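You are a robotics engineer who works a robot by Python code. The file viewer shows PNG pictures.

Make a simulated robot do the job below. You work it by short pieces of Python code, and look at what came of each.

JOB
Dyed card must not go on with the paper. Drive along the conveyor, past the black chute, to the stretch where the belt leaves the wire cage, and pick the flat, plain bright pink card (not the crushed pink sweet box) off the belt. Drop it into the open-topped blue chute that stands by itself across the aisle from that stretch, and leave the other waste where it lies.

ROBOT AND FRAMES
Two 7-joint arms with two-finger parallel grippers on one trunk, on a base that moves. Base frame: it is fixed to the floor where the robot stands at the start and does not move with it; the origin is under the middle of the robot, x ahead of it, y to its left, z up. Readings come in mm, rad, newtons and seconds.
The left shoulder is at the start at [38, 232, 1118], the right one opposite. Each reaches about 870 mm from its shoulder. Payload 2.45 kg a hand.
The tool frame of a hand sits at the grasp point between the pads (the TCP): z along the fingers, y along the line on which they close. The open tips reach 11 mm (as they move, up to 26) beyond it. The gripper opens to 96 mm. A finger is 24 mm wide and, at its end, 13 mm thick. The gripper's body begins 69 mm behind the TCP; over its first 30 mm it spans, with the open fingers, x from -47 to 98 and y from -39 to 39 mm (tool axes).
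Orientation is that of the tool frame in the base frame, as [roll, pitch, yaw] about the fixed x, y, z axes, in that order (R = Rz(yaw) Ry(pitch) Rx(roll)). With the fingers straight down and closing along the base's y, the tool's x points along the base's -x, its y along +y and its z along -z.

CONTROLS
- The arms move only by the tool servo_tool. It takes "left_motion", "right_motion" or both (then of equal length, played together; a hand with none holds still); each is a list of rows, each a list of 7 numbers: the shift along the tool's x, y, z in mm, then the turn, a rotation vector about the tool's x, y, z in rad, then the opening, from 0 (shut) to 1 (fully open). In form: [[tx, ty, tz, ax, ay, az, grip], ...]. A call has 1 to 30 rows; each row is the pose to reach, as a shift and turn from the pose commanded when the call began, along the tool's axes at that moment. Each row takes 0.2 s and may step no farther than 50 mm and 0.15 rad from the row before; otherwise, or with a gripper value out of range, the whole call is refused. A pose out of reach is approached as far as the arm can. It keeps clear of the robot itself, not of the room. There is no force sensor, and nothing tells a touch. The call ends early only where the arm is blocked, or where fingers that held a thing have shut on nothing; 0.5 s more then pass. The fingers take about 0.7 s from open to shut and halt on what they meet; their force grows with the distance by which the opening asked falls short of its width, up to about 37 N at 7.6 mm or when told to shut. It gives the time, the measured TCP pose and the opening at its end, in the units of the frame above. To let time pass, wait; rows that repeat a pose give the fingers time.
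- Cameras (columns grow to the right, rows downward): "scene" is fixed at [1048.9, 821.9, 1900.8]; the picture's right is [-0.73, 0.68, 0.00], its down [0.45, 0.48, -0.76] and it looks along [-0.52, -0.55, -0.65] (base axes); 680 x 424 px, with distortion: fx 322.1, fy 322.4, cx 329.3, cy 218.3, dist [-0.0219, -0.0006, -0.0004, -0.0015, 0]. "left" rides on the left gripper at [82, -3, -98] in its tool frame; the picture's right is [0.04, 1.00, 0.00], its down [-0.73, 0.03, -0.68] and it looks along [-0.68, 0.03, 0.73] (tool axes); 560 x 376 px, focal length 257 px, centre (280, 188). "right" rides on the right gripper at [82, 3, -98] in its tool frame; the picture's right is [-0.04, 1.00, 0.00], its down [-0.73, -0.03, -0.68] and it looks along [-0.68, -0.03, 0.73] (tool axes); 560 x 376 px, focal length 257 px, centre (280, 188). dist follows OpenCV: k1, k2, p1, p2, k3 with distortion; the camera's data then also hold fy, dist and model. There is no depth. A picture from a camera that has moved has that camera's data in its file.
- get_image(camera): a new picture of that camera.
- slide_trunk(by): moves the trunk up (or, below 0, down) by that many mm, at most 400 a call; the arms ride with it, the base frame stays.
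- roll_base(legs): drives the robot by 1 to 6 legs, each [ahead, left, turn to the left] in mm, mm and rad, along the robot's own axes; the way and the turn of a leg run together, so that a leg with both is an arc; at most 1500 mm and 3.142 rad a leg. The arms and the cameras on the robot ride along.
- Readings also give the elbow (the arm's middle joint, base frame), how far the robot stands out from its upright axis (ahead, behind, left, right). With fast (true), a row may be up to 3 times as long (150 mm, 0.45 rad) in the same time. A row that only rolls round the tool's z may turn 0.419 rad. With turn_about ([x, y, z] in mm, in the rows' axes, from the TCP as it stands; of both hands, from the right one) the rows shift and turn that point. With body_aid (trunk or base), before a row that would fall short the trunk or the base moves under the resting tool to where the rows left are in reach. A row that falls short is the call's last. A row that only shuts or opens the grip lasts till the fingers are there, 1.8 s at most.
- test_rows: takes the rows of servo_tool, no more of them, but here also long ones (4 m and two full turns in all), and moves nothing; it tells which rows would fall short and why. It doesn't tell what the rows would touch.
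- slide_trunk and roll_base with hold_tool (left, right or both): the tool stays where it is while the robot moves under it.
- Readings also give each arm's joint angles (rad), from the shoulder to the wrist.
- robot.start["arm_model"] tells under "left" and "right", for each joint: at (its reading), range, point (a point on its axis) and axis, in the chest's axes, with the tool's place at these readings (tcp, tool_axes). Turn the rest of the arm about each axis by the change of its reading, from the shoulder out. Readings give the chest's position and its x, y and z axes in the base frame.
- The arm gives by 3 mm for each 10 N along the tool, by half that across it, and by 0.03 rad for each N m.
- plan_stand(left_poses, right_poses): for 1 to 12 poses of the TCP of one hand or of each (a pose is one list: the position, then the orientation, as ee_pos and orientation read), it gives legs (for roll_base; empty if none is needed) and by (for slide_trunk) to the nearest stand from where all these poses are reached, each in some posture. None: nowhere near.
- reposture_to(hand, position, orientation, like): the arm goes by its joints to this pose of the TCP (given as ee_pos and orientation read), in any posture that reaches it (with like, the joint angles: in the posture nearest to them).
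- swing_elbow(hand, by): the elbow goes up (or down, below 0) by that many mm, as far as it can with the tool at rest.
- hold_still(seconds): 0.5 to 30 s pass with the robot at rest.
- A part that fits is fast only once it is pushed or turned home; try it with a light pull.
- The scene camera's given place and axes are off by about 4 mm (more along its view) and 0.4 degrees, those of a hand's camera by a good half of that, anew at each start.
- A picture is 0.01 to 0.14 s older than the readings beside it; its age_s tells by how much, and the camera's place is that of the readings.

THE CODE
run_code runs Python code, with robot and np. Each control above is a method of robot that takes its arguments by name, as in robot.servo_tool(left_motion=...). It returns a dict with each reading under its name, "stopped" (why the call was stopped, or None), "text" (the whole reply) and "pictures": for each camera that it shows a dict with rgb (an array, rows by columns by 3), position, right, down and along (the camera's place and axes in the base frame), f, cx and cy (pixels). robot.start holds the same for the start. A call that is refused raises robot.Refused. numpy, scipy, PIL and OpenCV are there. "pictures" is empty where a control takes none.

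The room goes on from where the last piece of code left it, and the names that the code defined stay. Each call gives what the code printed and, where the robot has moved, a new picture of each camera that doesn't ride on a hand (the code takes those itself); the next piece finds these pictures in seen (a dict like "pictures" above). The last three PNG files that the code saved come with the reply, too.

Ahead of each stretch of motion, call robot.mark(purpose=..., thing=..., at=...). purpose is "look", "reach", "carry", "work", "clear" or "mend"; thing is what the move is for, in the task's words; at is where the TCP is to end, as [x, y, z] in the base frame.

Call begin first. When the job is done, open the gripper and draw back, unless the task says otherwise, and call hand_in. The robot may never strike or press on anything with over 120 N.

Request:
begin()

```text
The code runs in /workdir/runs/start0.
time: 0.0
left_ee_pos: [383.4, -10.7, 1372.3]
left_orientation: [3.141, -0.001, 3.141]
left_opening: 96.1
left_joint angles: [2.789, -0.021, -2.021, 0.873, -0.428, 2.007, -2.25]
left_elbow: [195.5, 198.4, 1420.2]
right_ee_pos: [300.4, -338.2, 1343.2]
right_orientation: [3.14, -0.002, -3.14]
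right_opening: 96.1
right_joint angles: [0.169, 2.447, 0.562, 1.545, -0.585, 2.011, -2.693]
right_elbow: [41.7, -438.9, 1392.7]
trunk travel left (down, up): [-286.0, 280.0]
robot x, y, heading: [-2.1, 3.0, 0.001]
stands out: [437.0, 307.0, 294.0, 523.0]
chest position: [20.4, -2.2, 1118.1]
chest axes: [[0.9959, 0.0002, -0.0904], [0.0, 1.0, 0.0023], [0.0904, -0.0023, 0.9959]]
at 0 s; pictures: scene
```

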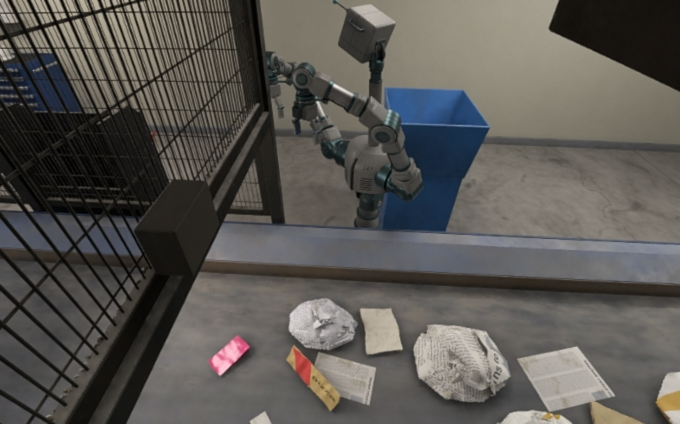

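```python
from PIL import Image
import json
print({k:v for k,v in robot.start.items() if k not in ('pictures','text')})
def save(p,name,s=2):
    im=Image.fromarray(p['rgb'].astype(np.uint8)); im=im.resize((im.width*s,im.height*s),Image.LANCZOS); im.save(name)
P={}
for c in ['scene','left','right']:
    r=robot.get_image(camera=c)
    p=r['pictures'][c]; P[c]=p
    print(c,{k:v for k,v in p.items() if k!='rgb'})
    save(p,c+'.png')
```

```text
{'stopped': None, 'time': 0.0, 'left_ee_pos': [383.4, -10.7, 1372.3], 'left_orientation': [3.141, -0.001, 3.141], 'left_opening': 96.1, 'left_joint angles': [2.789, -0.021, -2.021, 0.873, -0.428, 2.007, -2.25], 'left_elbow': [195.5, 198.4, 1420.2], 'right_ee_pos': [300.4, -338.2, 1343.2], 'right_orientation': [3.14, -0.002, -3.14], 'right_opening': 96.1, 'right_joint angles': [0.169, 2.447, 0.562, 1.545, -0.585, 2.011, -2.693], 'right_elbow': [41.7, -438.9, 1392.7], 'trunk travel left (down, up)': [-286.0, 280.0], 'robot x, y, heading': [-2.1, 3.0, 0.001], 'stands out': [437.0, 307.0, 294.0, 523.0], 'chest position': [20.4, -2.2, 1118.1], 'chest axes': [[0.9959, 0.0002, -0.0904], [0.0, 1.0, 0.0023], [0.0904, -0.0023, 0.9959]], 'arm_model': {'left': {'at': [2.78886, -0.02147, -2.02092, 0.87301, -0.4283, 2.00695, -2.2506], 'range': [[-1.15192, 2.96706], [-0.40143, 2.56563], [-2.56563, 2.56563], [0.03491, 2.51327], [-2.86234, 2.86234], [-2.00713, 2.00713], [-3.00197, 3.00197]], 'point': [[16.8, 163.9, 0.7], [16.8, 234.9, 0.5], [52.1, 232.9, 97.2], [146.7, 200.9, 317.8], [200.4, 146.8, 391.3], [314.2, -4.6, 494.0], [319.3, -4.8, 439.3]], 'axis': [[-0.0002, -1.0, 0.0023], [-0.9394, 0.001, 0.3428], [-0.3427, 0.0194, -0.9392], [0.8491, 0.4341, -0.3009], [-0.5282, 0.7026, -0.4768], [0.7743, 0.629, 0.0693], [-0.0928, 0.0046, 0.9957]], 'slides':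 [False, False, False, False, False, False, False], 'tcp': [333.3, -5.5, 288.3], 'tool_axes': [[-0.9957, -0.0005, -0.0928], [-0.0001, 1.0, -0.0046], [0.0928, -0.0046, -0.9957]]}, 'right': {'at': [0.16842, 2.44695, 0.5613, 1.54497, -0.58451, 2.01132, -2.69392], 'range': [[-1.15192, 2.96706], [-0.40143, 2.56563], [-2.56563, 2.56563], [0.03491, 2.51327], [-2.86234, 2.86234], [-2.00713, 2.00713], [-3.00197, 3.00197]], 'point': [[16.8, -158.9, 1.4], [16.8, -229.9, 1.6], [3.3, -295.6, 79.7], [-4.6, -436.5, 276.4], [69.1, -416.3, 349.7], [235.5, -331.6, 457.0], [240.6, -331.8, 402.3]], 'axis': [[-0.0002, -1.0, 0.0023], [-0.9854, -0.0002, -0.1704], [-0.1311, -0.6384, 0.7585], [-0.6167, 0.6515, 0.4418], [0.7726, 0.3933, 0.4984], [-0.431, 0.9013, -0.0431], [0.0923, -0.0036, -0.9957]], 'slides': [False, False, False, False, False, False, False], 'tcp': [254.6, -332.4, 251.3], 'tool_axes': [[-0.9957, -0.0002, -0.0923], [0.0001, 1.0, -0.0036], [0.0923, -0.0036, -0.9957]]}}}
scene {'position': array([1048.9,  821.9, 1900.8]), 'right': array([-0.732 ,  0.6813,  0.    ]), 'down': array([ 0.4456,  0.4787, -0.7565]), 'along': array([-0.5154, -0.5538, -0.654 ]), 'f': 322.1, 'cx': 329.3, 'cy': 218.3, 'fy': 322.4, 'dist': array([-0.0219, -0.0006, -0.0004, -0.0015,  0.    ]), 'model': 'radial', 'age_s': 0.076}
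left {'position': array([ 302.5,  -15.9, 1472.4]), 'right': array([-0.0408,  0.9992, -0.0013]), 'down': array([0.7342, 0.0308, 0.6782]), 'along': array([ 0.6777,  0.0267, -0.7349]), 'f': 257.0, 'cx': 280.0, 'cy': 188.0, 'age_s': 0.037}
right {'position': array([ 220.6, -335.1, 1440.7]), 'right': array([0.0401, 0.9992, 0.001 ]), 'down': array([ 0.7352, -0.0302,  0.6772]), 'along': array([ 0.6767, -0.0264, -0.7359]), 'f': 257.0, 'cx': 280.0, 'cy': 188.0, 'age_s': 0.03}
at 0 s; pictures: scene.png, left.png, right.png
```

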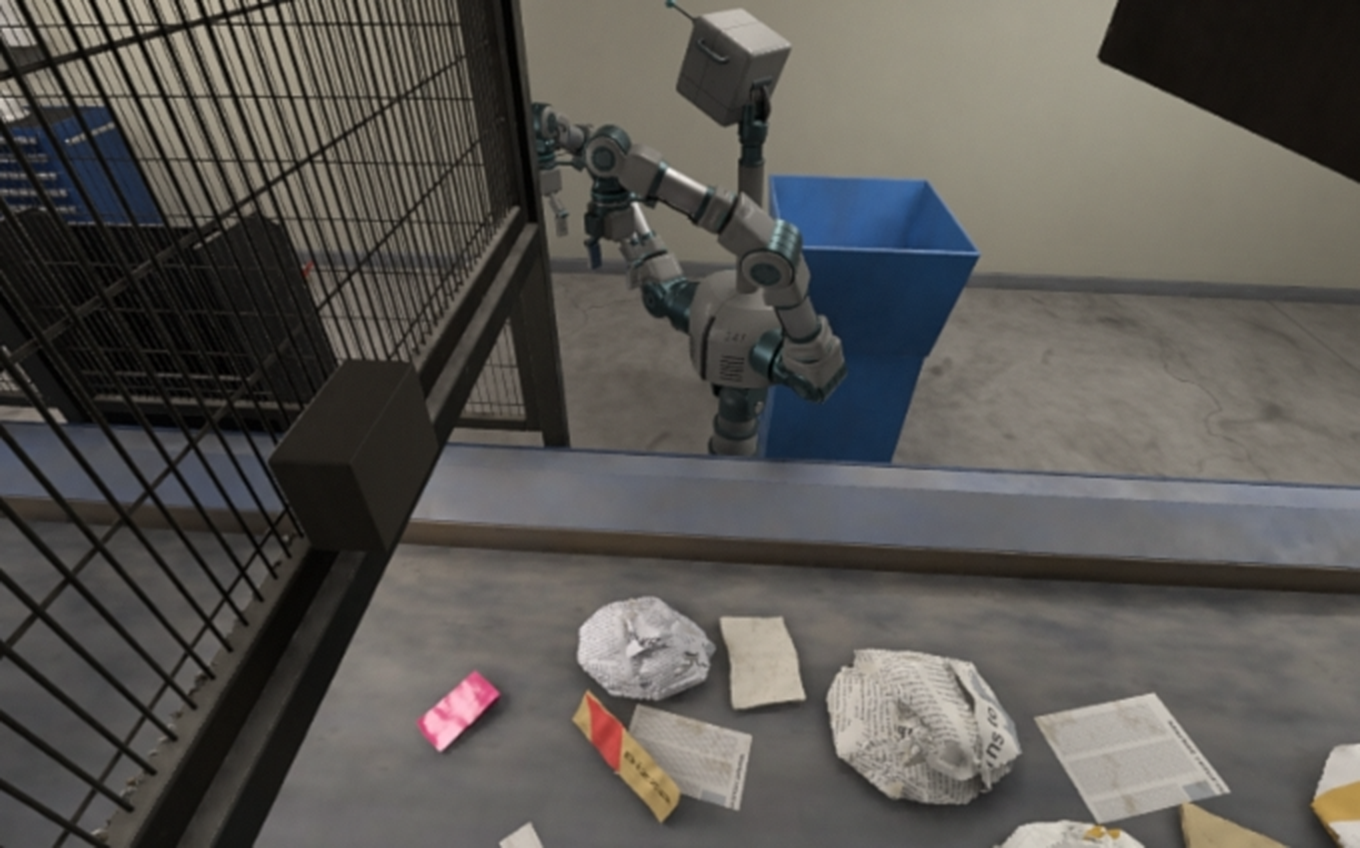

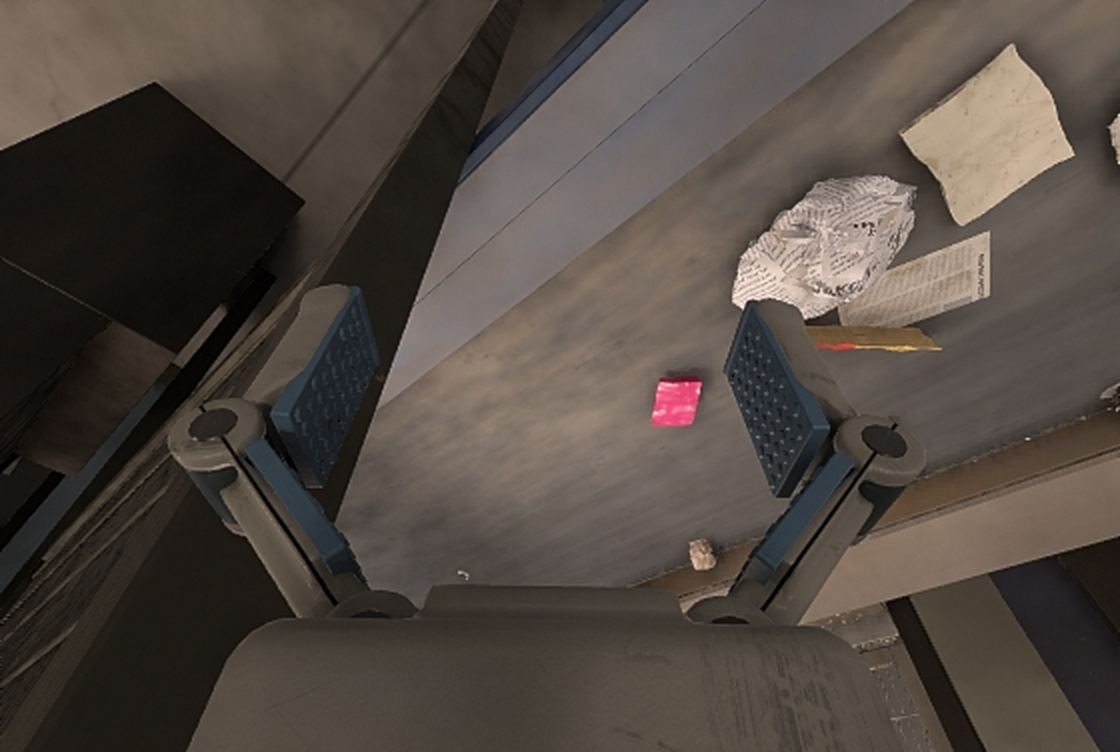

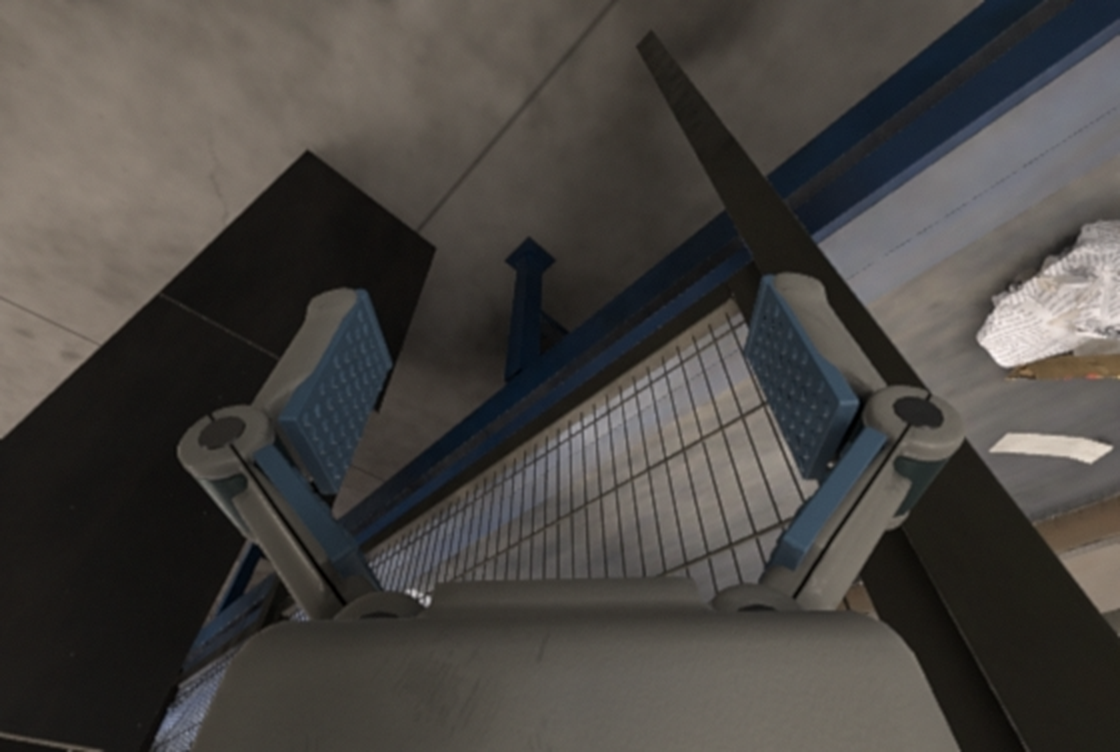

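```python
import cv2
def ray(p,u,v):
    if 'dist' in p:
        K=np.array([[p['f'],0,p['cx']],[0,p['fy'],p['cy']],[0,0,1]])
        x,y=cv2.undistortPoints(np.array([[[u,v]]],float),K,np.array(p['dist']))[0,0]
    else:
        x,y=(u-p['cx'])/p['f'],(v-p['cy'])/p['f']
    d=np.array(p['right'])*x+np.array(p['down'])*y+np.array(p['along'])
    return np.array(p['position'],float),d/np.linalg.norm(d)
def onz(p,u,v,z):
    o,d=ray(p,u,v); return o+d*(z-o[2])/d[2]
def tri(*obs):
    A=np.zeros((3,3));b=np.zeros(3);rs=[ray(*o) for o in obs]
    for o,d in rs:
        M=np.eye(3)-np.outer(d,d);A+=M;b+=M@o
    X=np.linalg.solve(A,b)
    return X.round(1),[round(float(np.linalg.norm(np.cross(X-o,d))),1) for o,d in rs]
def proj(p,X):
    X=np.atleast_2d(np.array(X,float))-p['position']
    x,y,z=X@p['right'],X@p['down'],X@p['along']
    x=x/z;y=y/z
    if 'dist' in p:
        k1,k2,p1,p2,k3=p['dist'];r2=x*x+y*y
        k=1+k1*r2+k2*r2*r2
        x,y=x*k+2*p1*x*y+p2*(r2+2*x*x),y*k+p1*(r2+2*y*y)+2*p2*x*y
    return np.stack([x*p['f']+p['cx'],y*p.get('fy',p['f'])+p['cy']],-1)
def crop(p,u0,v0,u1,v1,s,name):
    im=Image.fromarray(p['rgb'].astype(np.uint8)).crop((u0,v0,u1,v1)); im=im.resize((im.width*s,im.height*s),Image.BICUBIC); im.save(name)
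S,L,R=P['scene'],P['left'],P['right']
print('pink',tri((S,229,355.5),(L,338.5,201)))
print('paper corner',tri((S,360.5,308.5),(L,449.5,66)),tri((S,391,308),(L,506,22)),tri((S,402,349),(L,537,77)),tri((S,367,354),(L,480,112)))
crop(S,195,325,265,385,12,'a.png');crop(L,310,175,370,225,14,'b.png')
crop(S,240,0,520,260,4,'c.png')
```

```text
pink (array([943.3, 213.8, 838.4]), [2.7, 2.7])
paper corner (array([483.2, 387.7, 837.5]), [1.0, 1.0]) (array([393.5, 465.5, 834.3]), [0.1, 0.1]) (array([498.7, 599.5, 845.3]), [1.9, 1.9]) (array([595.5, 525.6, 833.9]), [0.9, 0.9])
at 0 s; pictures: a.png, b.png, c.png
```

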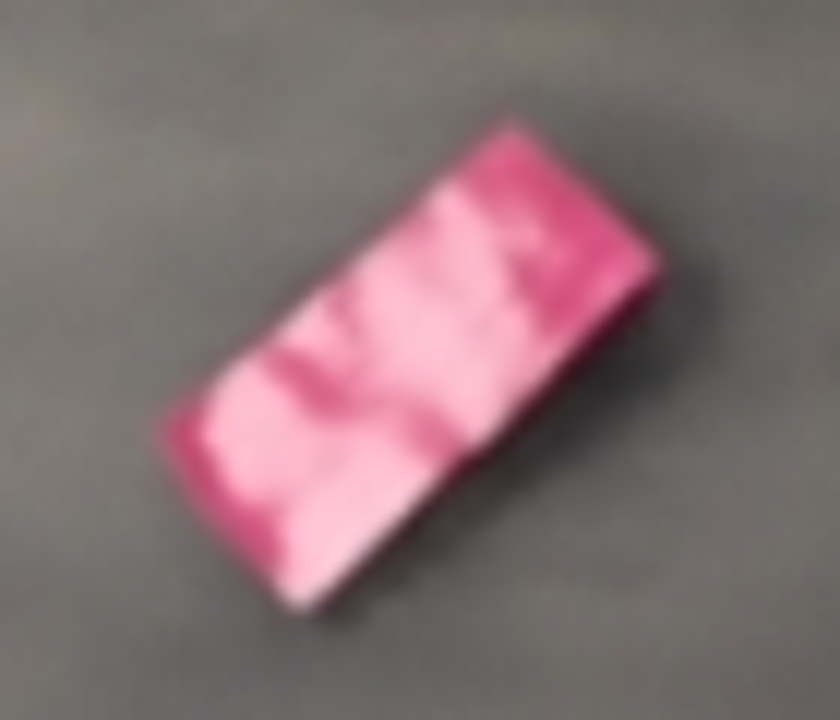

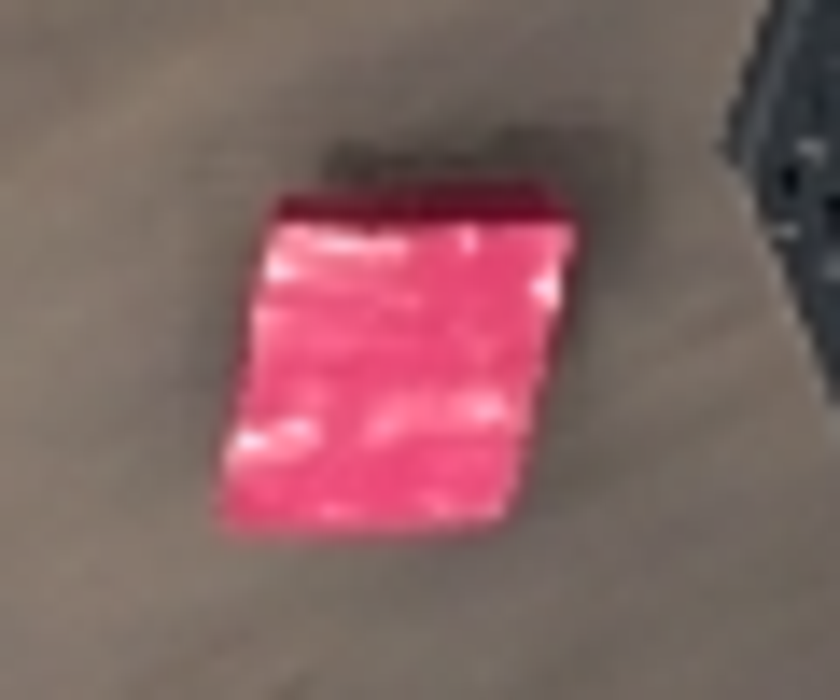

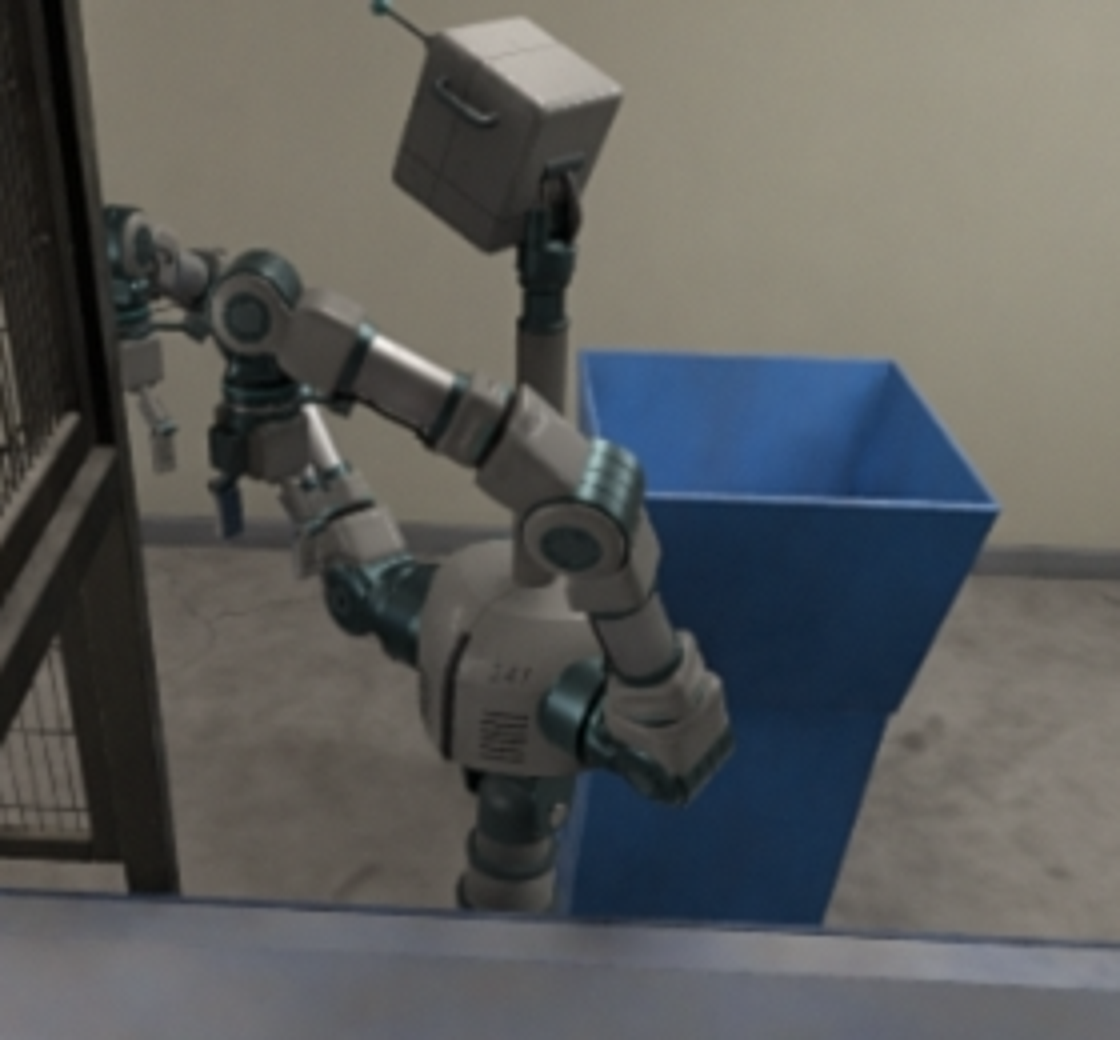

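```python
sc=[(195+512/12-.5,325+118/12-.5),(195+667/12-.5,325+265/12-.5),(195+300/12-.5,325+617/12-.5),(195+158/12-.5,325+430/12-.5)]
lc=[(310+275/14-.5,175+225/14-.5),(310+578/14-.5,175+222/14-.5),(310+508/14-.5,175+525/14-.5),(310+215/14-.5,175+528/14-.5)]
for a,b in zip(sc,lc): print(tri((S,*a),(L,*b)), onz(S,*a,838).round(), onz(L,*b,838).round())
print('belt edge',[onz(S,u,v,828).round() for u,v in [(203,271),(440,284),(679,296)]])
for z in (860,880,900,920):
  print(z,'rail inner top',[onz(S,u,v,z).round() for u,v in [(207,259),(679,283)]],[onz(L,u,v,z).round() for u,v in [(192,202),(456,0)]])
  print(z,'rail outer top',[onz(S,u,v,z).round() for u,v in [(225,222),(679,243)]],[onz(L,u,v,z).round() for u,v in [(229,93),(324,0)]])
crop(S,100,0,340,300,4,'a.png')
for c,n in ((L,'b.png'),(R,'c.png')):
    im=(255*(c['rgb'][::-1,::-1]/255.)**0.55).astype(np.uint8); Image.fromarray(im).resize((1120,752),Image.LANCZOS).save(n)
```

```text
(array([884.2, 169.8, 848.6]), [1.8, 1.8]) [884. 162. 838.] [892. 174. 838.]
(array([876.5, 240.8, 851.7]), [0.9, 0.9]) [875. 232. 838.] [888. 247. 838.]
(array([1000.9,  252.6,  836.9]), [2.5, 2.5]) [1002.  251.  838.] [997. 254. 838.]
(array([1005.5,  177. ,  835.5]), [1.1, 1.1]) [1006.  177.  838.] [1002.  177.  838.]
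belt edge [array([ 836., -203.,  828.]), array([151., 530., 828.]), array([-514., 1245.,  828.])]
860 rail inner top [array([ 798., -222.,  860.]), array([-550., 1222.,  860.])] [array([ 945., -291.,  860.]), array([359., 326., 860.])]
860 rail outer top [array([ 620., -386.,  860.]), array([-849., 1186.,  860.])] [array([ 560., -130.,  860.]), array([369.,  71., 860.])]
880 rail inner top [array([ 803., -202.,  880.]), array([-519., 1215.,  880.])] [array([ 924., -282.,  880.]), array([357., 315., 880.])]
880 rail outer top [array([ 628., -363.,  880.]), array([-813., 1179.,  880.])] [array([ 552., -126.,  880.]), array([367.,  68., 880.])]
900 rail inner top [array([ 808., -182.,  900.]), array([-488., 1207.,  900.])] [array([ 903., -273.,  900.]), array([355., 304., 900.])]
900 rail outer top [array([ 637., -340.,  900.]), array([-776., 1172.,  900.])] [array([ 543., -122.,  900.]), array([365.,  66., 900.])]
920 rail inner top [array([ 813., -162.,  920.]), array([-457., 1199.,  920.])] [array([ 882., -264.,  920.]), array([353., 293., 920.])]
920 rail outer top [array([ 645., -316.,  920.]), array([-740., 1165.,  920.])] [array([ 535., -118.,  920.]), array([362.,  63., 920.])]
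at 0 s; pictures: a.png, b.png, c.png
```

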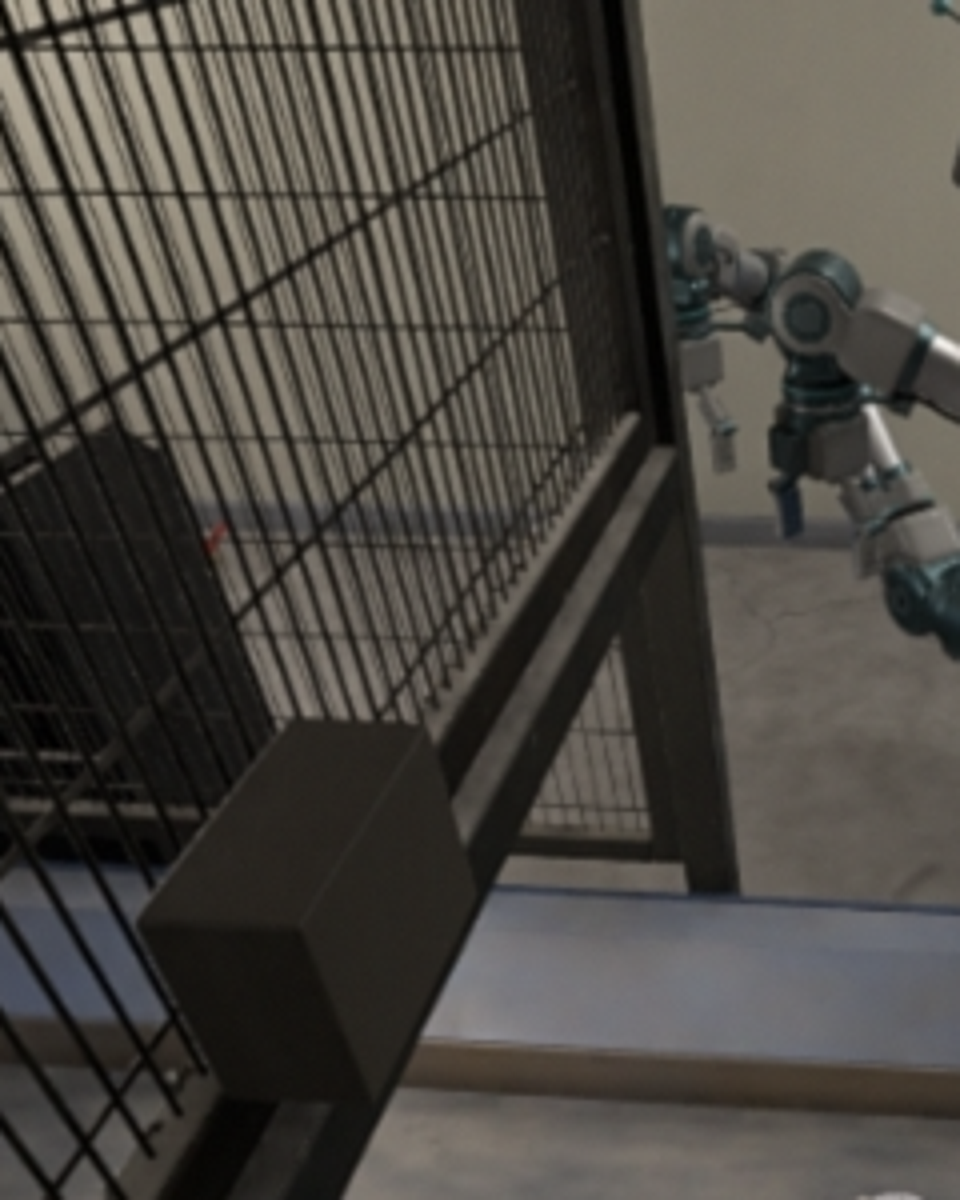

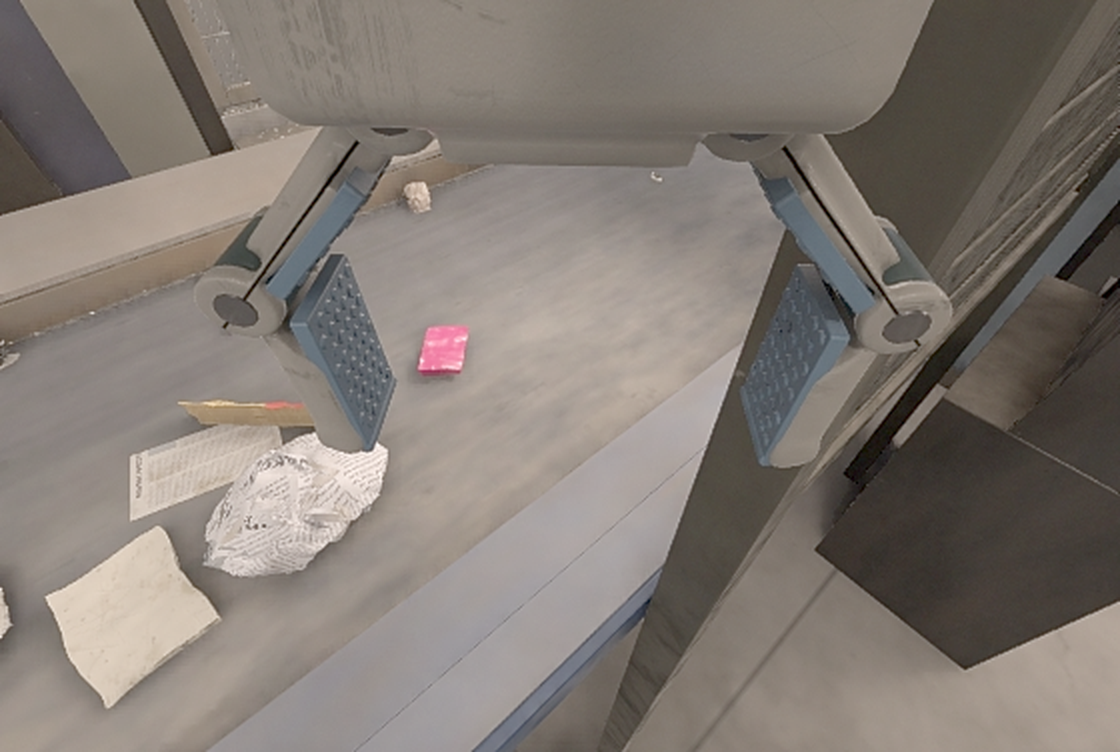

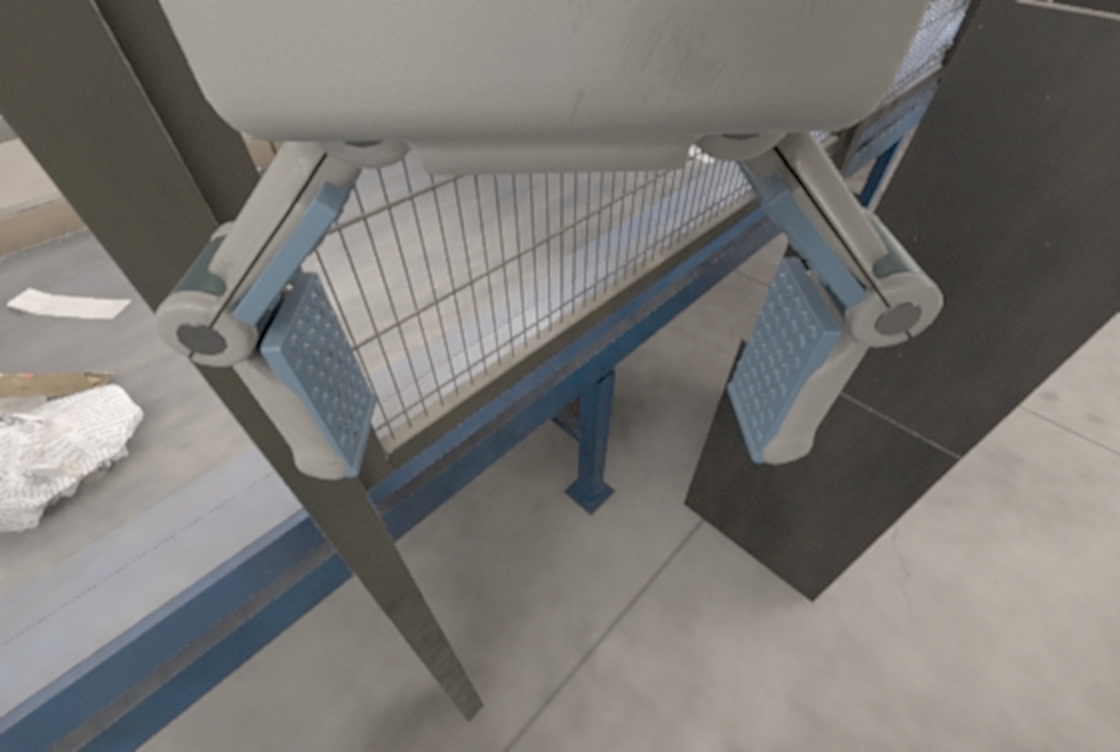

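```python
a=np.arctan2(0.682,0.731); nn=np.array([np.cos(a),np.sin(a),0]); ss=np.array([-np.sin(a),np.cos(a),0]); zz=np.array([0,0,1.])
B=np.stack([nn,ss,zz])
def b(X): return (B@np.array(X,float)).round(0)
def w(n,s,z): return B.T@np.array([n,s,z],float)
def onplane(p,u,v,k,val):
    o,d=ray(p,u,v);o=B@o;d=B@d; return (o+d*(val-o[k])/d[k]).round()
print('cams',b(S['position']),b(L['position']),b(R['position']))
print('card',b([942,211,840]))
print('post foot R',[onplane(R,u,v,2,0) for u,v in [(326,15),(318.5,23)]])
# post edges in plan: n as function of s
for name,p,pts in [('S right edge',S,[(260,0),(271,120),(285,222)]),('S left edge',S,[(272,222),(270,215)]),('R right edge',R,[(326,15),(385,90),(559,318)]),('R left edge',R,[(318.5,23),(376,130),(452,268),(508,375)]),('L right edge',L,[(260,5),(230,93),(190,202),(172,258)]),('L left',L,[(248,0),(165,140),(0,340)])]:
    print(name,[[tuple(onplane(p,u,v,1,s)) for s in (-440,-480,-520)] for u,v in pts])
print('beam')
for s in (-400,-440,-480,-520):
    print(s,[tuple(onplane(S,u,v,1,s)) for u,v in [(269,112),(268,128),(220,223),(128,423)]], 'box',[tuple(onplane(S,u,v,1,s)) for u,v in [(205,181),(176,232),(193,276),(219,223),(135,231),(172,180),(154,274)]])
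```

```text
cams [1328. -115. 1901.] [ 210. -218. 1472.] [ -67. -396. 1441.]
card [ 833. -488.  840.]
post foot R [array([ 242., -399.,    0.]), array([ 242., -444.,    0.])]
S right edge [[(np.float64(45.0), np.float64(-440.0), np.float64(1753.0)), (np.float64(-112.0), np.float64(-480.0), np.float64(1735.0)), (np.float64(-270.0), np.float64(-520.0), np.float64(1717.0))], [(np.float64(93.0), np.float64(-440.0), np.float64(1346.0)), (np.float64(-58.0), np.float64(-480.0), np.float64(1278.0)), (np.float64(-210.0), np.float64(-520.0), np.float64(1210.0))], [(np.float64(64.0), np.float64(-440.0), np.float64(766.0)), (np.float64(-91.0), np.float64(-480.0), np.float64(626.0)), (np.float64(-246.0), np.float64(-520.0), np.float64(487.0))]]
S left edge [[(np.float64(289.0), np.float64(-440.0), np.float64(964.0)), (np.float64(162.0), np.float64(-480.0), np.float64(849.0)), (np.float64(34.0), np.float64(-520.0), np.float64(734.0))], [(np.float64(302.0), np.float64(-440.0), np.float64(1015.0)), (np.float64(176.0), np.float64(-480.0), np.float64(906.0)), (np.float64(50.0), np.float64(-520.0), np.float64(797.0))]]
R right edge [[(np.float64(4340.0), np.float64(-440.0), np.float64(-19072.0)), (np.float64(8303.0), np.float64(-480.0), np.float64(-37514.0)), (np.float64(12266.0), np.float64(-520.0), np.float64(-55957.0))], [(np.float64(-4256.0), np.float64(-440.0), np.float64(8742.0)), (np.float64(-8023.0), np.float64(-480.0), np.float64(15307.0)), (np.float64(-11789.0), np.float64(-520.0), np.float64(21872.0))], [(np.float64(-3873.0), np.float64(-440.0), np.float64(2429.0)), (np.float64(-7295.0), np.float64(-480.0), np.float64(3318.0)), (np.float64(-10717.0), np.float64(-520.0), np.float64(4207.0))]]
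R left edge [[(np.float64(217.0), np.float64(-440.0), np.float64(119.0)), (np.float64(472.0), np.float64(-480.0), np.float64(-1069.0)), (np.float64(727.0), np.float64(-520.0), np.float64(-2257.0))], [(np.float64(211.0), np.float64(-440.0), np.float64(1046.0)), (np.float64(461.0), np.float64(-480.0), np.float64(691.0)), (np.float64(711.0), np.float64(-520.0), np.float64(336.0))], [(np.float64(219.0), np.float64(-440.0), np.float64(1306.0)), (np.float64(476.0), np.float64(-480.0), np.float64(1185.0)), (np.float64(733.0), np.float64(-520.0), np.float64(1064.0))], [(np.float64(210.0), np.float64(-440.0), np.float64(1395.0)), (np.float64(459.0), np.float64(-480.0), np.float64(1355.0)), (np.float64(709.0), np.float64(-520.0), np.float64(1314.0))]]
L right edge [[(np.float64(301.0), np.float64(-440.0), np.float64(-205.0)), (np.float64(317.0), np.float64(-480.0), np.float64(-507.0)), (np.float64(334.0), np.float64(-520.0), np.float64(-809.0))], [(np.float64(307.0), np.float64(-440.0), np.float64(943.0)), (np.float64(325.0), np.float64(-480.0), np.float64(848.0)), (np.float64(342.0), np.float64(-520.0), np.float64(753.0))], [(np.float64(306.0), np.float64(-440.0), np.float64(1262.0)), (np.float64(323.0), np.float64(-480.0), np.float64(1224.0)), (np.float64(340.0), np.float64(-520.0), np.float64(1186.0))], [(np.float64(308.0), np.float64(-440.0), np.float64(1336.0)), (np.float64(325.0), np.float64(-480.0), np.float64(1311.0)), (np.float64(343.0), np.float64(-520.0), np.float64(1286.0))]]
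L left [[(np.float64(239.0), np.float64(-440.0), np.float64(14.0)), (np.float64(245.0), np.float64(-480.0), np.float64(-249.0)), (np.float64(250.0), np.float64(-520.0), np.float64(-512.0))], [(np.float64(248.0), np.float64(-440.0), np.float64(1196.0)), (np.float64(255.0), np.float64(-480.0), np.float64(1147.0)), (np.float64(262.0), np.float64(-520.0), np.float64(1097.0))], [(np.float64(229.0), np.float64(-440.0), np.float64(1425.0)), (np.float64(233.0), np.float64(-480.0), np.float64(1416.0)), (np.float64(236.0), np.float64(-520.0), np.float64(1408.0))]]
beam
-400 [(np.float64(259.0), np.float64(-400.0), np.float64(1449.0)), (np.float64(298.0), np.float64(-400.0), np.float64(1409.0)), (np.float64(802.0), np.float64(-400.0), np.float64(1416.0)), (np.float64(1202.0), np.float64(-400.0), np.float64(1404.0))] box [(np.float64(812.0), np.float64(-400.0), np.float64(1537.0)), (np.float64(953.0), np.float64(-400.0), np.float64(1529.0)), (np.float64(957.0), np.float64(-400.0), np.float64(1419.0)), (np.float64(806.0), np.float64(-400.0), np.float64(1420.0)), (np.float64(1029.0), np.float64(-400.0), np.float64(1603.0)), (np.float64(912.0), np.float64(-400.0), np.float64(1607.0)), (np.float64(1037.0), np.float64(-400.0), np.float64(1521.0))]
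-440 [(np.float64(109.0), np.float64(-440.0), np.float64(1386.0)), (np.float64(154.0), np.float64(-440.0), np.float64(1340.0)), (np.float64(728.0), np.float64(-440.0), np.float64(1348.0)), (np.float64(1185.0), np.float64(-440.0), np.float64(1334.0))] box [(np.float64(739.0), np.float64(-440.0), np.float64(1486.0)), (np.float64(900.0), np.float64(-440.0), np.float64(1477.0)), (np.float64(906.0), np.float64(-440.0), np.float64(1352.0)), (np.float64(733.0), np.float64(-440.0), np.float64(1352.0)), (np.float64(988.0), np.float64(-440.0), np.float64(1562.0)), (np.float64(853.0), np.float64(-440.0), np.float64(1566.0)), (np.float64(996.0), np.float64(-440.0), np.float64(1468.0))]
-480 [(np.float64(-41.0), np.float64(-480.0), np.float64(1323.0)), (np.float64(10.0), np.float64(-480.0), np.float64(1271.0)), (np.float64(654.0), np.float64(-480.0), np.float64(1280.0)), (np.float64(1167.0), np.float64(-480.0), np.float64(1265.0))] box [(np.float64(667.0), np.float64(-480.0), np.float64(1435.0)), (np.float64(847.0), np.float64(-480.0), np.float64(1425.0)), (np.float64(854.0), np.float64(-480.0), np.float64(1284.0)), (np.float64(660.0), np.float64(-480.0), np.float64(1285.0)), (np.float64(946.0), np.float64(-480.0), np.float64(1520.0)), (np.float64(795.0), np.float64(-480.0), np.float64(1525.0)), (np.float64(955.0), np.float64(-480.0), np.float64(1415.0))]
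-520 [(np.float64(-191.0), np.float64(-520.0), np.float64(1260.0)), (np.float64(-135.0), np.float64(-520.0), np.float64(1202.0)), (np.float64(581.0), np.float64(-520.0), np.float64(1212.0)), (np.float64(1150.0), np.float64(-520.0), np.float64(1195.0))] box [(np.float64(595.0), np.float64(-520.0), np.float64(1384.0)), (np.float64(795.0), np.float64(-520.0), np.float64(1373.0)), (np.float64(802.0), np.float64(-520.0), np.float64(1217.0)), (np.float64(587.0), np.float64(-520.0), np.float64(1217.0)), (np.float64(904.0), np.float64(-520.0), np.float64(1478.0)), (np.float64(737.0), np.float64(-520.0), np.float64(1483.0)), (np.float64(914.0), np.float64(-520.0), np.float64(1362.0))]
at 0 s; pictures: none, as the robot has not moved
```

```python
from scipy.spatial.transform import Rotation as Rot
np.set_printoptions(suppress=True,precision=3,linewidth=160)
def Rtool(yaw,tilt):
    # fingers down, tool x along -heading; tilt>0 points the fingers ahead
    return Rot.from_euler('z',yaw).as_matrix()@Rot.from_euler('y',-tilt).as_matrix()@np.diag([-1.,1,-1])
def rpy(Rm): return Rot.from_matrix(Rm).as_euler('xyz')
def Rof(o): return Rot.from_euler('xyz',o).as_matrix()
card=np.array([942,211,838.])
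st=robot.start
def rel(p0,R0,p,Rm,g): return [*(R0.T@(np.array(p)-p0)),*Rot.from_matrix(R0.T@Rm).as_rotvec(),g]
for t in (0,15,30,45):
    Rm=Rtool(np.radians(4.5),np.radians(t))
    r=robot.plan_stand(left_poses=[[*card,*rpy(Rm)]])
    print(t,Rm[:,2],r['text'] if r else r)
    r=robot.test_rows(left_motion=[rel(np.array(st['left_ee_pos']),Rof(st['left_orientation']),card,Rm,1)])
    print(r['text'])
for z in (900,1000,1100,1200):
    print(z,[onplane(S,u,v,2,z) for u,v in [(385,88),(463,90),(489.5,127),(402,124)]])
print('leg',onplane(R,264,118,2,0),onplane(R,277,130,2,0),onplane(R,252,130,2,0))
print('black chute',onplane(R,154,75,2,0),onplane(R,218,123,2,0),onplane(L,78,41,2,0),onplane(L,152,101,2,0))
for u,v in [(493,0),(520,0),(559,0),(559,12),(559,20)]:
    print([onplane(R,u,v,0,n) for n in (260,300,340,380)])
```

```text
0 [ 0.  0. -1.] legs: [[225.0, -75.0, 0.0], [0.0, 0.0, -0.524]]
by: 0.0
left hand would fall short: row 1 (row 1: the arm is stretched; short by 411.0 mm and 0.035 rad; no clear posture reaches the last pose from here; it does with the base 300.0 mm ahead and 0.0 to the left; with body_aid the robot looks for a place from which the rows are in reach)
15 [ 0.258  0.02  -0.966] legs: [[225.0, -75.0, 0.0], [0.0, 0.0, -0.524]]
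by: 0.0
left hand would fall short: row 1 (row 1: the arm is stretched; short by 339.0 mm and 0.105 rad; no clear posture reaches the last pose from here; it does with the base 200.0 mm ahead and 0.0 to the left and the trunk moved by -150.0; with body_aid the robot looks for a place from which the rows are in reach)
30 [ 0.498  0.039 -0.866] legs: [[150.0, -75.0, 0.0], [0.0, 0.0, -0.524]]
by: -100.0
left hand would fall short: row 1 (row 1: the arm is stretched; short by 259.0 mm and 0.175 rad; no clear posture reaches the last pose from here; it does with the base 200.0 mm ahead and 0.0 to the left; with body_aid the robot looks for a place from which the rows are in reach)
45 [ 0.705  0.055 -0.707] legs: [[150.0, -75.0, 0.0], [0.0, 0.0, -0.262]]
by: -100.0
left hand would fall short: row 1 (row 1: the arm is stretched; short by 183.0 mm and 0.175 rad; no clear posture reaches the last pose from here; it does with the base 100.0 mm ahead and 0.0 to the left and the trunk moved by -150.0; with body_aid the robot looks for a place from which the rows are in reach)
900 [array([-1649.,   178.,   900.]), array([-1659.,   874.,   900.]), array([-903.,  878.,  900.]), array([-901.,  254.,  900.])]
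1000 [array([-1351.,   149.,  1000.]), array([-1360.,   775.,  1000.]), array([-680.,  779., 1000.]), array([-678.,  218., 1000.])]
1100 [array([-1054.,   120.,  1100.]), array([-1062.,   677.,  1100.]), array([-457.,  680., 1100.]), array([-456.,  181., 1100.])]
1200 [array([-756.,   91., 1200.]), array([-764.,  578., 1200.]), array([-234.,  581., 1200.]), array([-233.,  144., 1200.])]
leg [ 389. -994.    0.] [ 503. -997.    0.] [  391. -1108.     0.]
black chute [ -205. -1225.     0.] [  210. -1218.     0.] [ -207. -1222.     0.] [  211. -1224.     0.]
[array([ 260., -165.,  855.]), array([ 300., -137.,  784.]), array([ 340., -108.,  712.]), array([380., -80., 641.])]
[array([ 260., -156.,  913.]), array([ 300., -126.,  848.]), array([340., -97., 784.]), array([380., -68., 719.])]
[array([ 260., -145.,  978.]), array([ 300., -115.,  922.]), array([340., -84., 865.]), array([380., -53., 809.])]
[array([ 260., -161., 1002.]), array([ 300., -132.,  949.]), array([ 340., -104.,  895.]), array([380., -75., 841.])]
[array([ 260., -171., 1017.]), array([ 300., -144.,  966.]), array([ 340., -116.,  914.]), array([380., -89., 862.])]
at 0 s; pictures: scene
```

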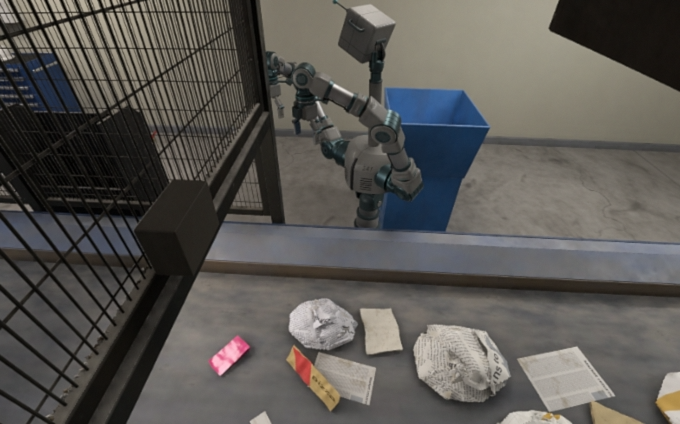

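```python
crop(S,280,290,410,420,8,'a.png');crop(L,360,10,550,190,6,'b.png')
print(tri((S,376,367.3),(L,495,115.5)),tri((S,369,404.5),(L,494.5,148)))
print('ball',b(tri((S,322,323),(L,412,123))[0]))
cur={'p':np.array(st['left_ee_pos']),'R':Rof(st['left_orientation'])}
def upd(r):
    cur['p']=np.array(r['left_ee_pos']);cur['R']=Rof(r['left_orientation']);cur['r']=r
    print(r['text']); print('belt axes: tcp',b(cur['p']),'elbow',b(r['left_elbow']))
from scipy.interpolate import PchipInterpolator,CubicSpline
def path(pts,Rend,g0,g1=None,step=42,n=None):
    P_=np.array([cur['p']]+[np.array(p,float) for p in pts])
    d=np.r_[0,np.cumsum(np.linalg.norm(np.diff(P_,axis=0),axis=1))]
    f=PchipInterpolator(d,P_)
    q=f(np.linspace(0,d[-1],400)); l=np.r_[0,np.cumsum(np.linalg.norm(np.diff(q,axis=0),axis=1))]
    rv=Rot.from_matrix(cur['R'].T@Rend).as_rotvec()
    if n is None: n=int(np.ceil(max(l[-1]/step,np.linalg.norm(rv)/0.13)))+2
    v=np.ones(n)
    if n>=4: v[0]=v[-1]=.35; v[1]=v[-2]=.75
    u=np.cumsum(v)/v.sum()
    g1=g0 if g1 is None else g1
    rows=[]
    for t in u:
        p=np.array([np.interp(t*l[-1],l,q[:,k]) for k in range(3)])
        rows.append([float(x) for x in [*(cur['R'].T@(p-cur['p'])),*(rv*t),min(1,max(0,g0+(g1-g0)*t))]])
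    return rows
Rg=Rtool(np.radians(4.5),np.radians(24))
W1=w(650,-340,1085)
rows=path([W1],Rg,1)
print(len(rows),robot.test_rows(left_motion=rows)['text'])
```

```text
(array([605.8, 575.7, 829.2]), [0.9, 0.9]) (array([708. , 637. , 829.3]), [1.4, 1.4])
ball [ 696. -178.  850.]
14 every row is in reach
at 0 s; pictures: scene, a.png, b.png
```

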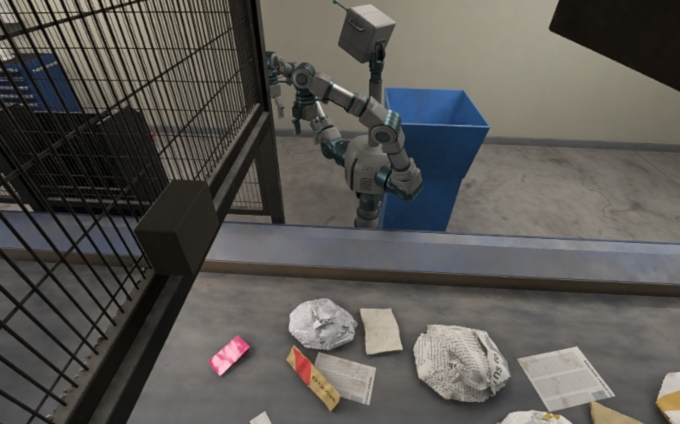

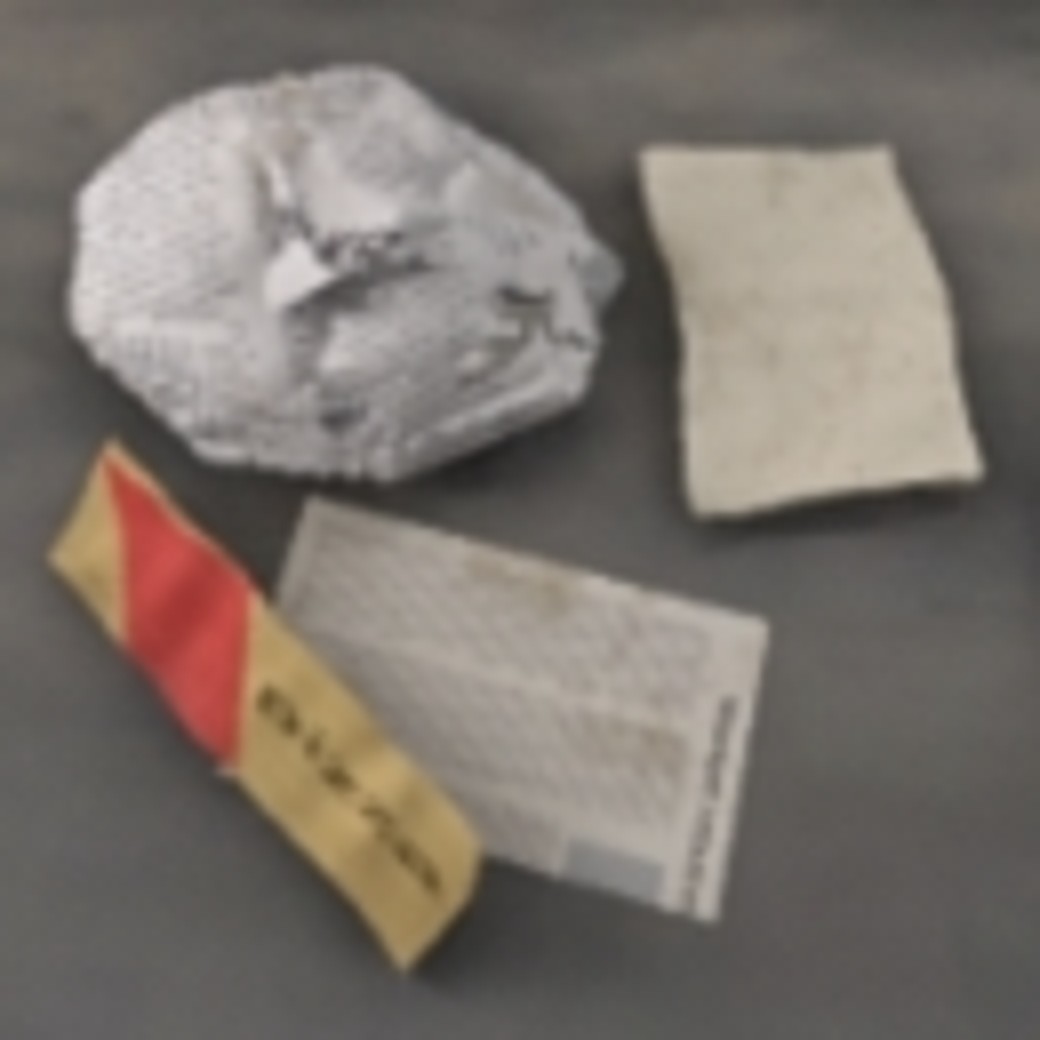

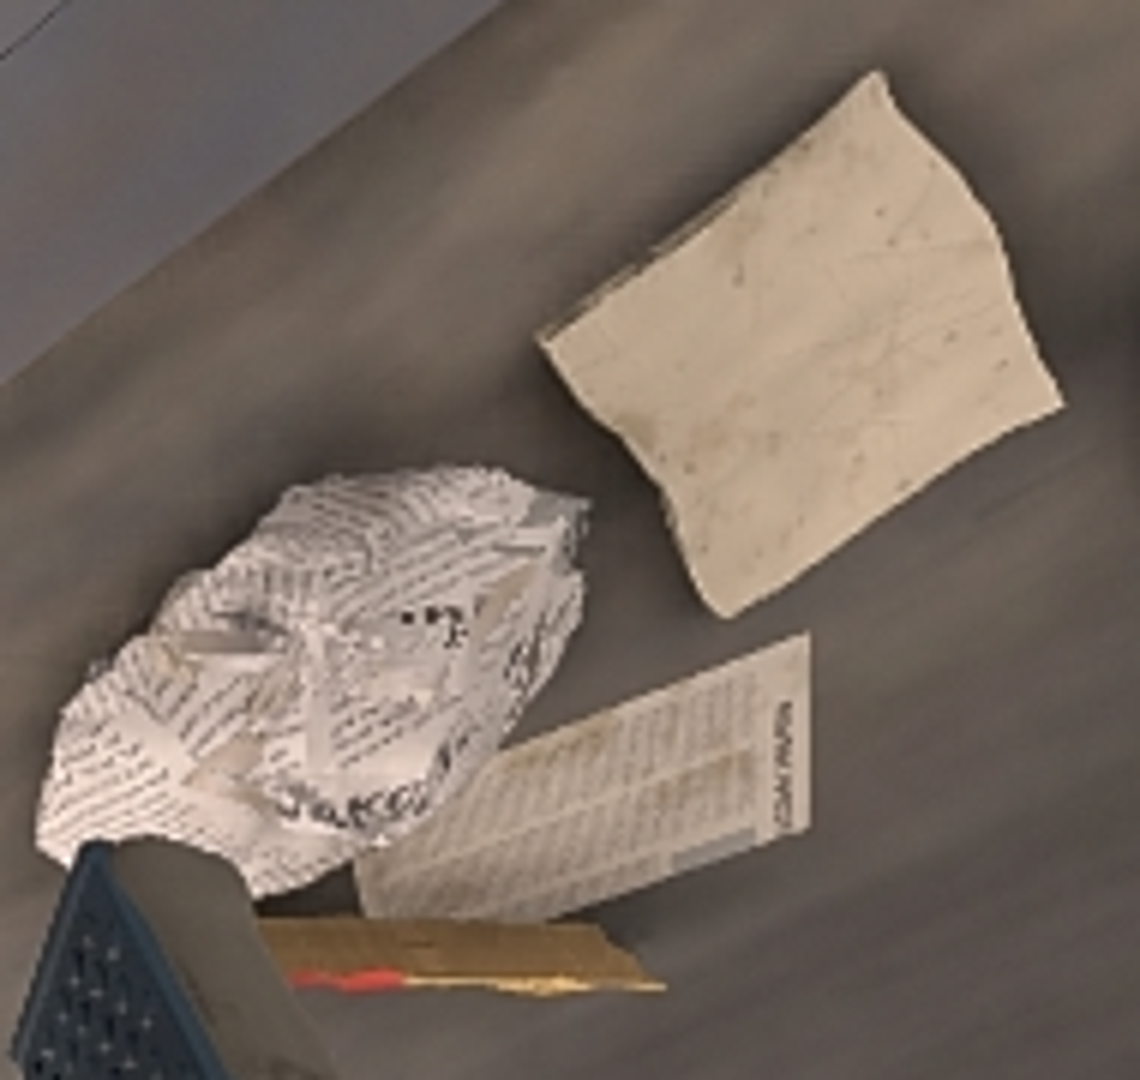

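```python
robot.mark(purpose="reach",thing="flat bright pink card",at=[float(x) for x in W1])
rows=path([w(455,-287,1215),W1],Rg,1)
r=robot.servo_tool(left_motion=rows); upd(r)
def snap(c='left',name=None,gamma=0.8):
    p=robot.get_image(camera=c)['pictures'][c]
    im=(255*(p['rgb']/255.)**gamma).astype(np.uint8); Image.fromarray(im).resize((im.shape[1]*2,im.shape[0]*2),Image.LANCZOS).save(name or c+'.png')
    return p
L1=snap(); S1=snap('scene')
```

```text
time: 4.0
left_ee_pos: [706.6, 196.7, 1086.5]
left_orientation: [3.141, 0.422, -3.062]
left_opening: 96.1
left_joint angles: [2.201, 0.356, -2.162, 1.047, -1.204, 1.182, -2.48]
left_elbow: [330.3, 326.1, 1276.1]
right_ee_pos: [300.1, -338.1, 1343.1]
right_orientation: [3.14, -0.002, -3.14]
right_opening: 96.1
right_joint angles: [0.173, 2.442, 0.559, 1.548, -0.586, 2.012, -2.693]
right_elbow: [42.6, -445.6, 1390.2]
left joints allow a turn about the tool's z of: [0.524, -5.585]
trunk travel left (down, up): [-286.0, 280.0]
robot x, y, heading: [-2.1, 3.0, 0.001]
stands out: [727.0, 307.0, 409.0, 523.0]
chest position: [21.4, -1.3, 1118.2]
chest axes: [[0.9958, 0.0001, -0.091], [0.0, 1.0, 0.001], [0.091, -0.001, 0.9958]]
belt axes: tcp [ 651. -338. 1086.] elbow [ 464.   13. 1276.]
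at 4 s; pictures: scene, left.png, scene.png
```

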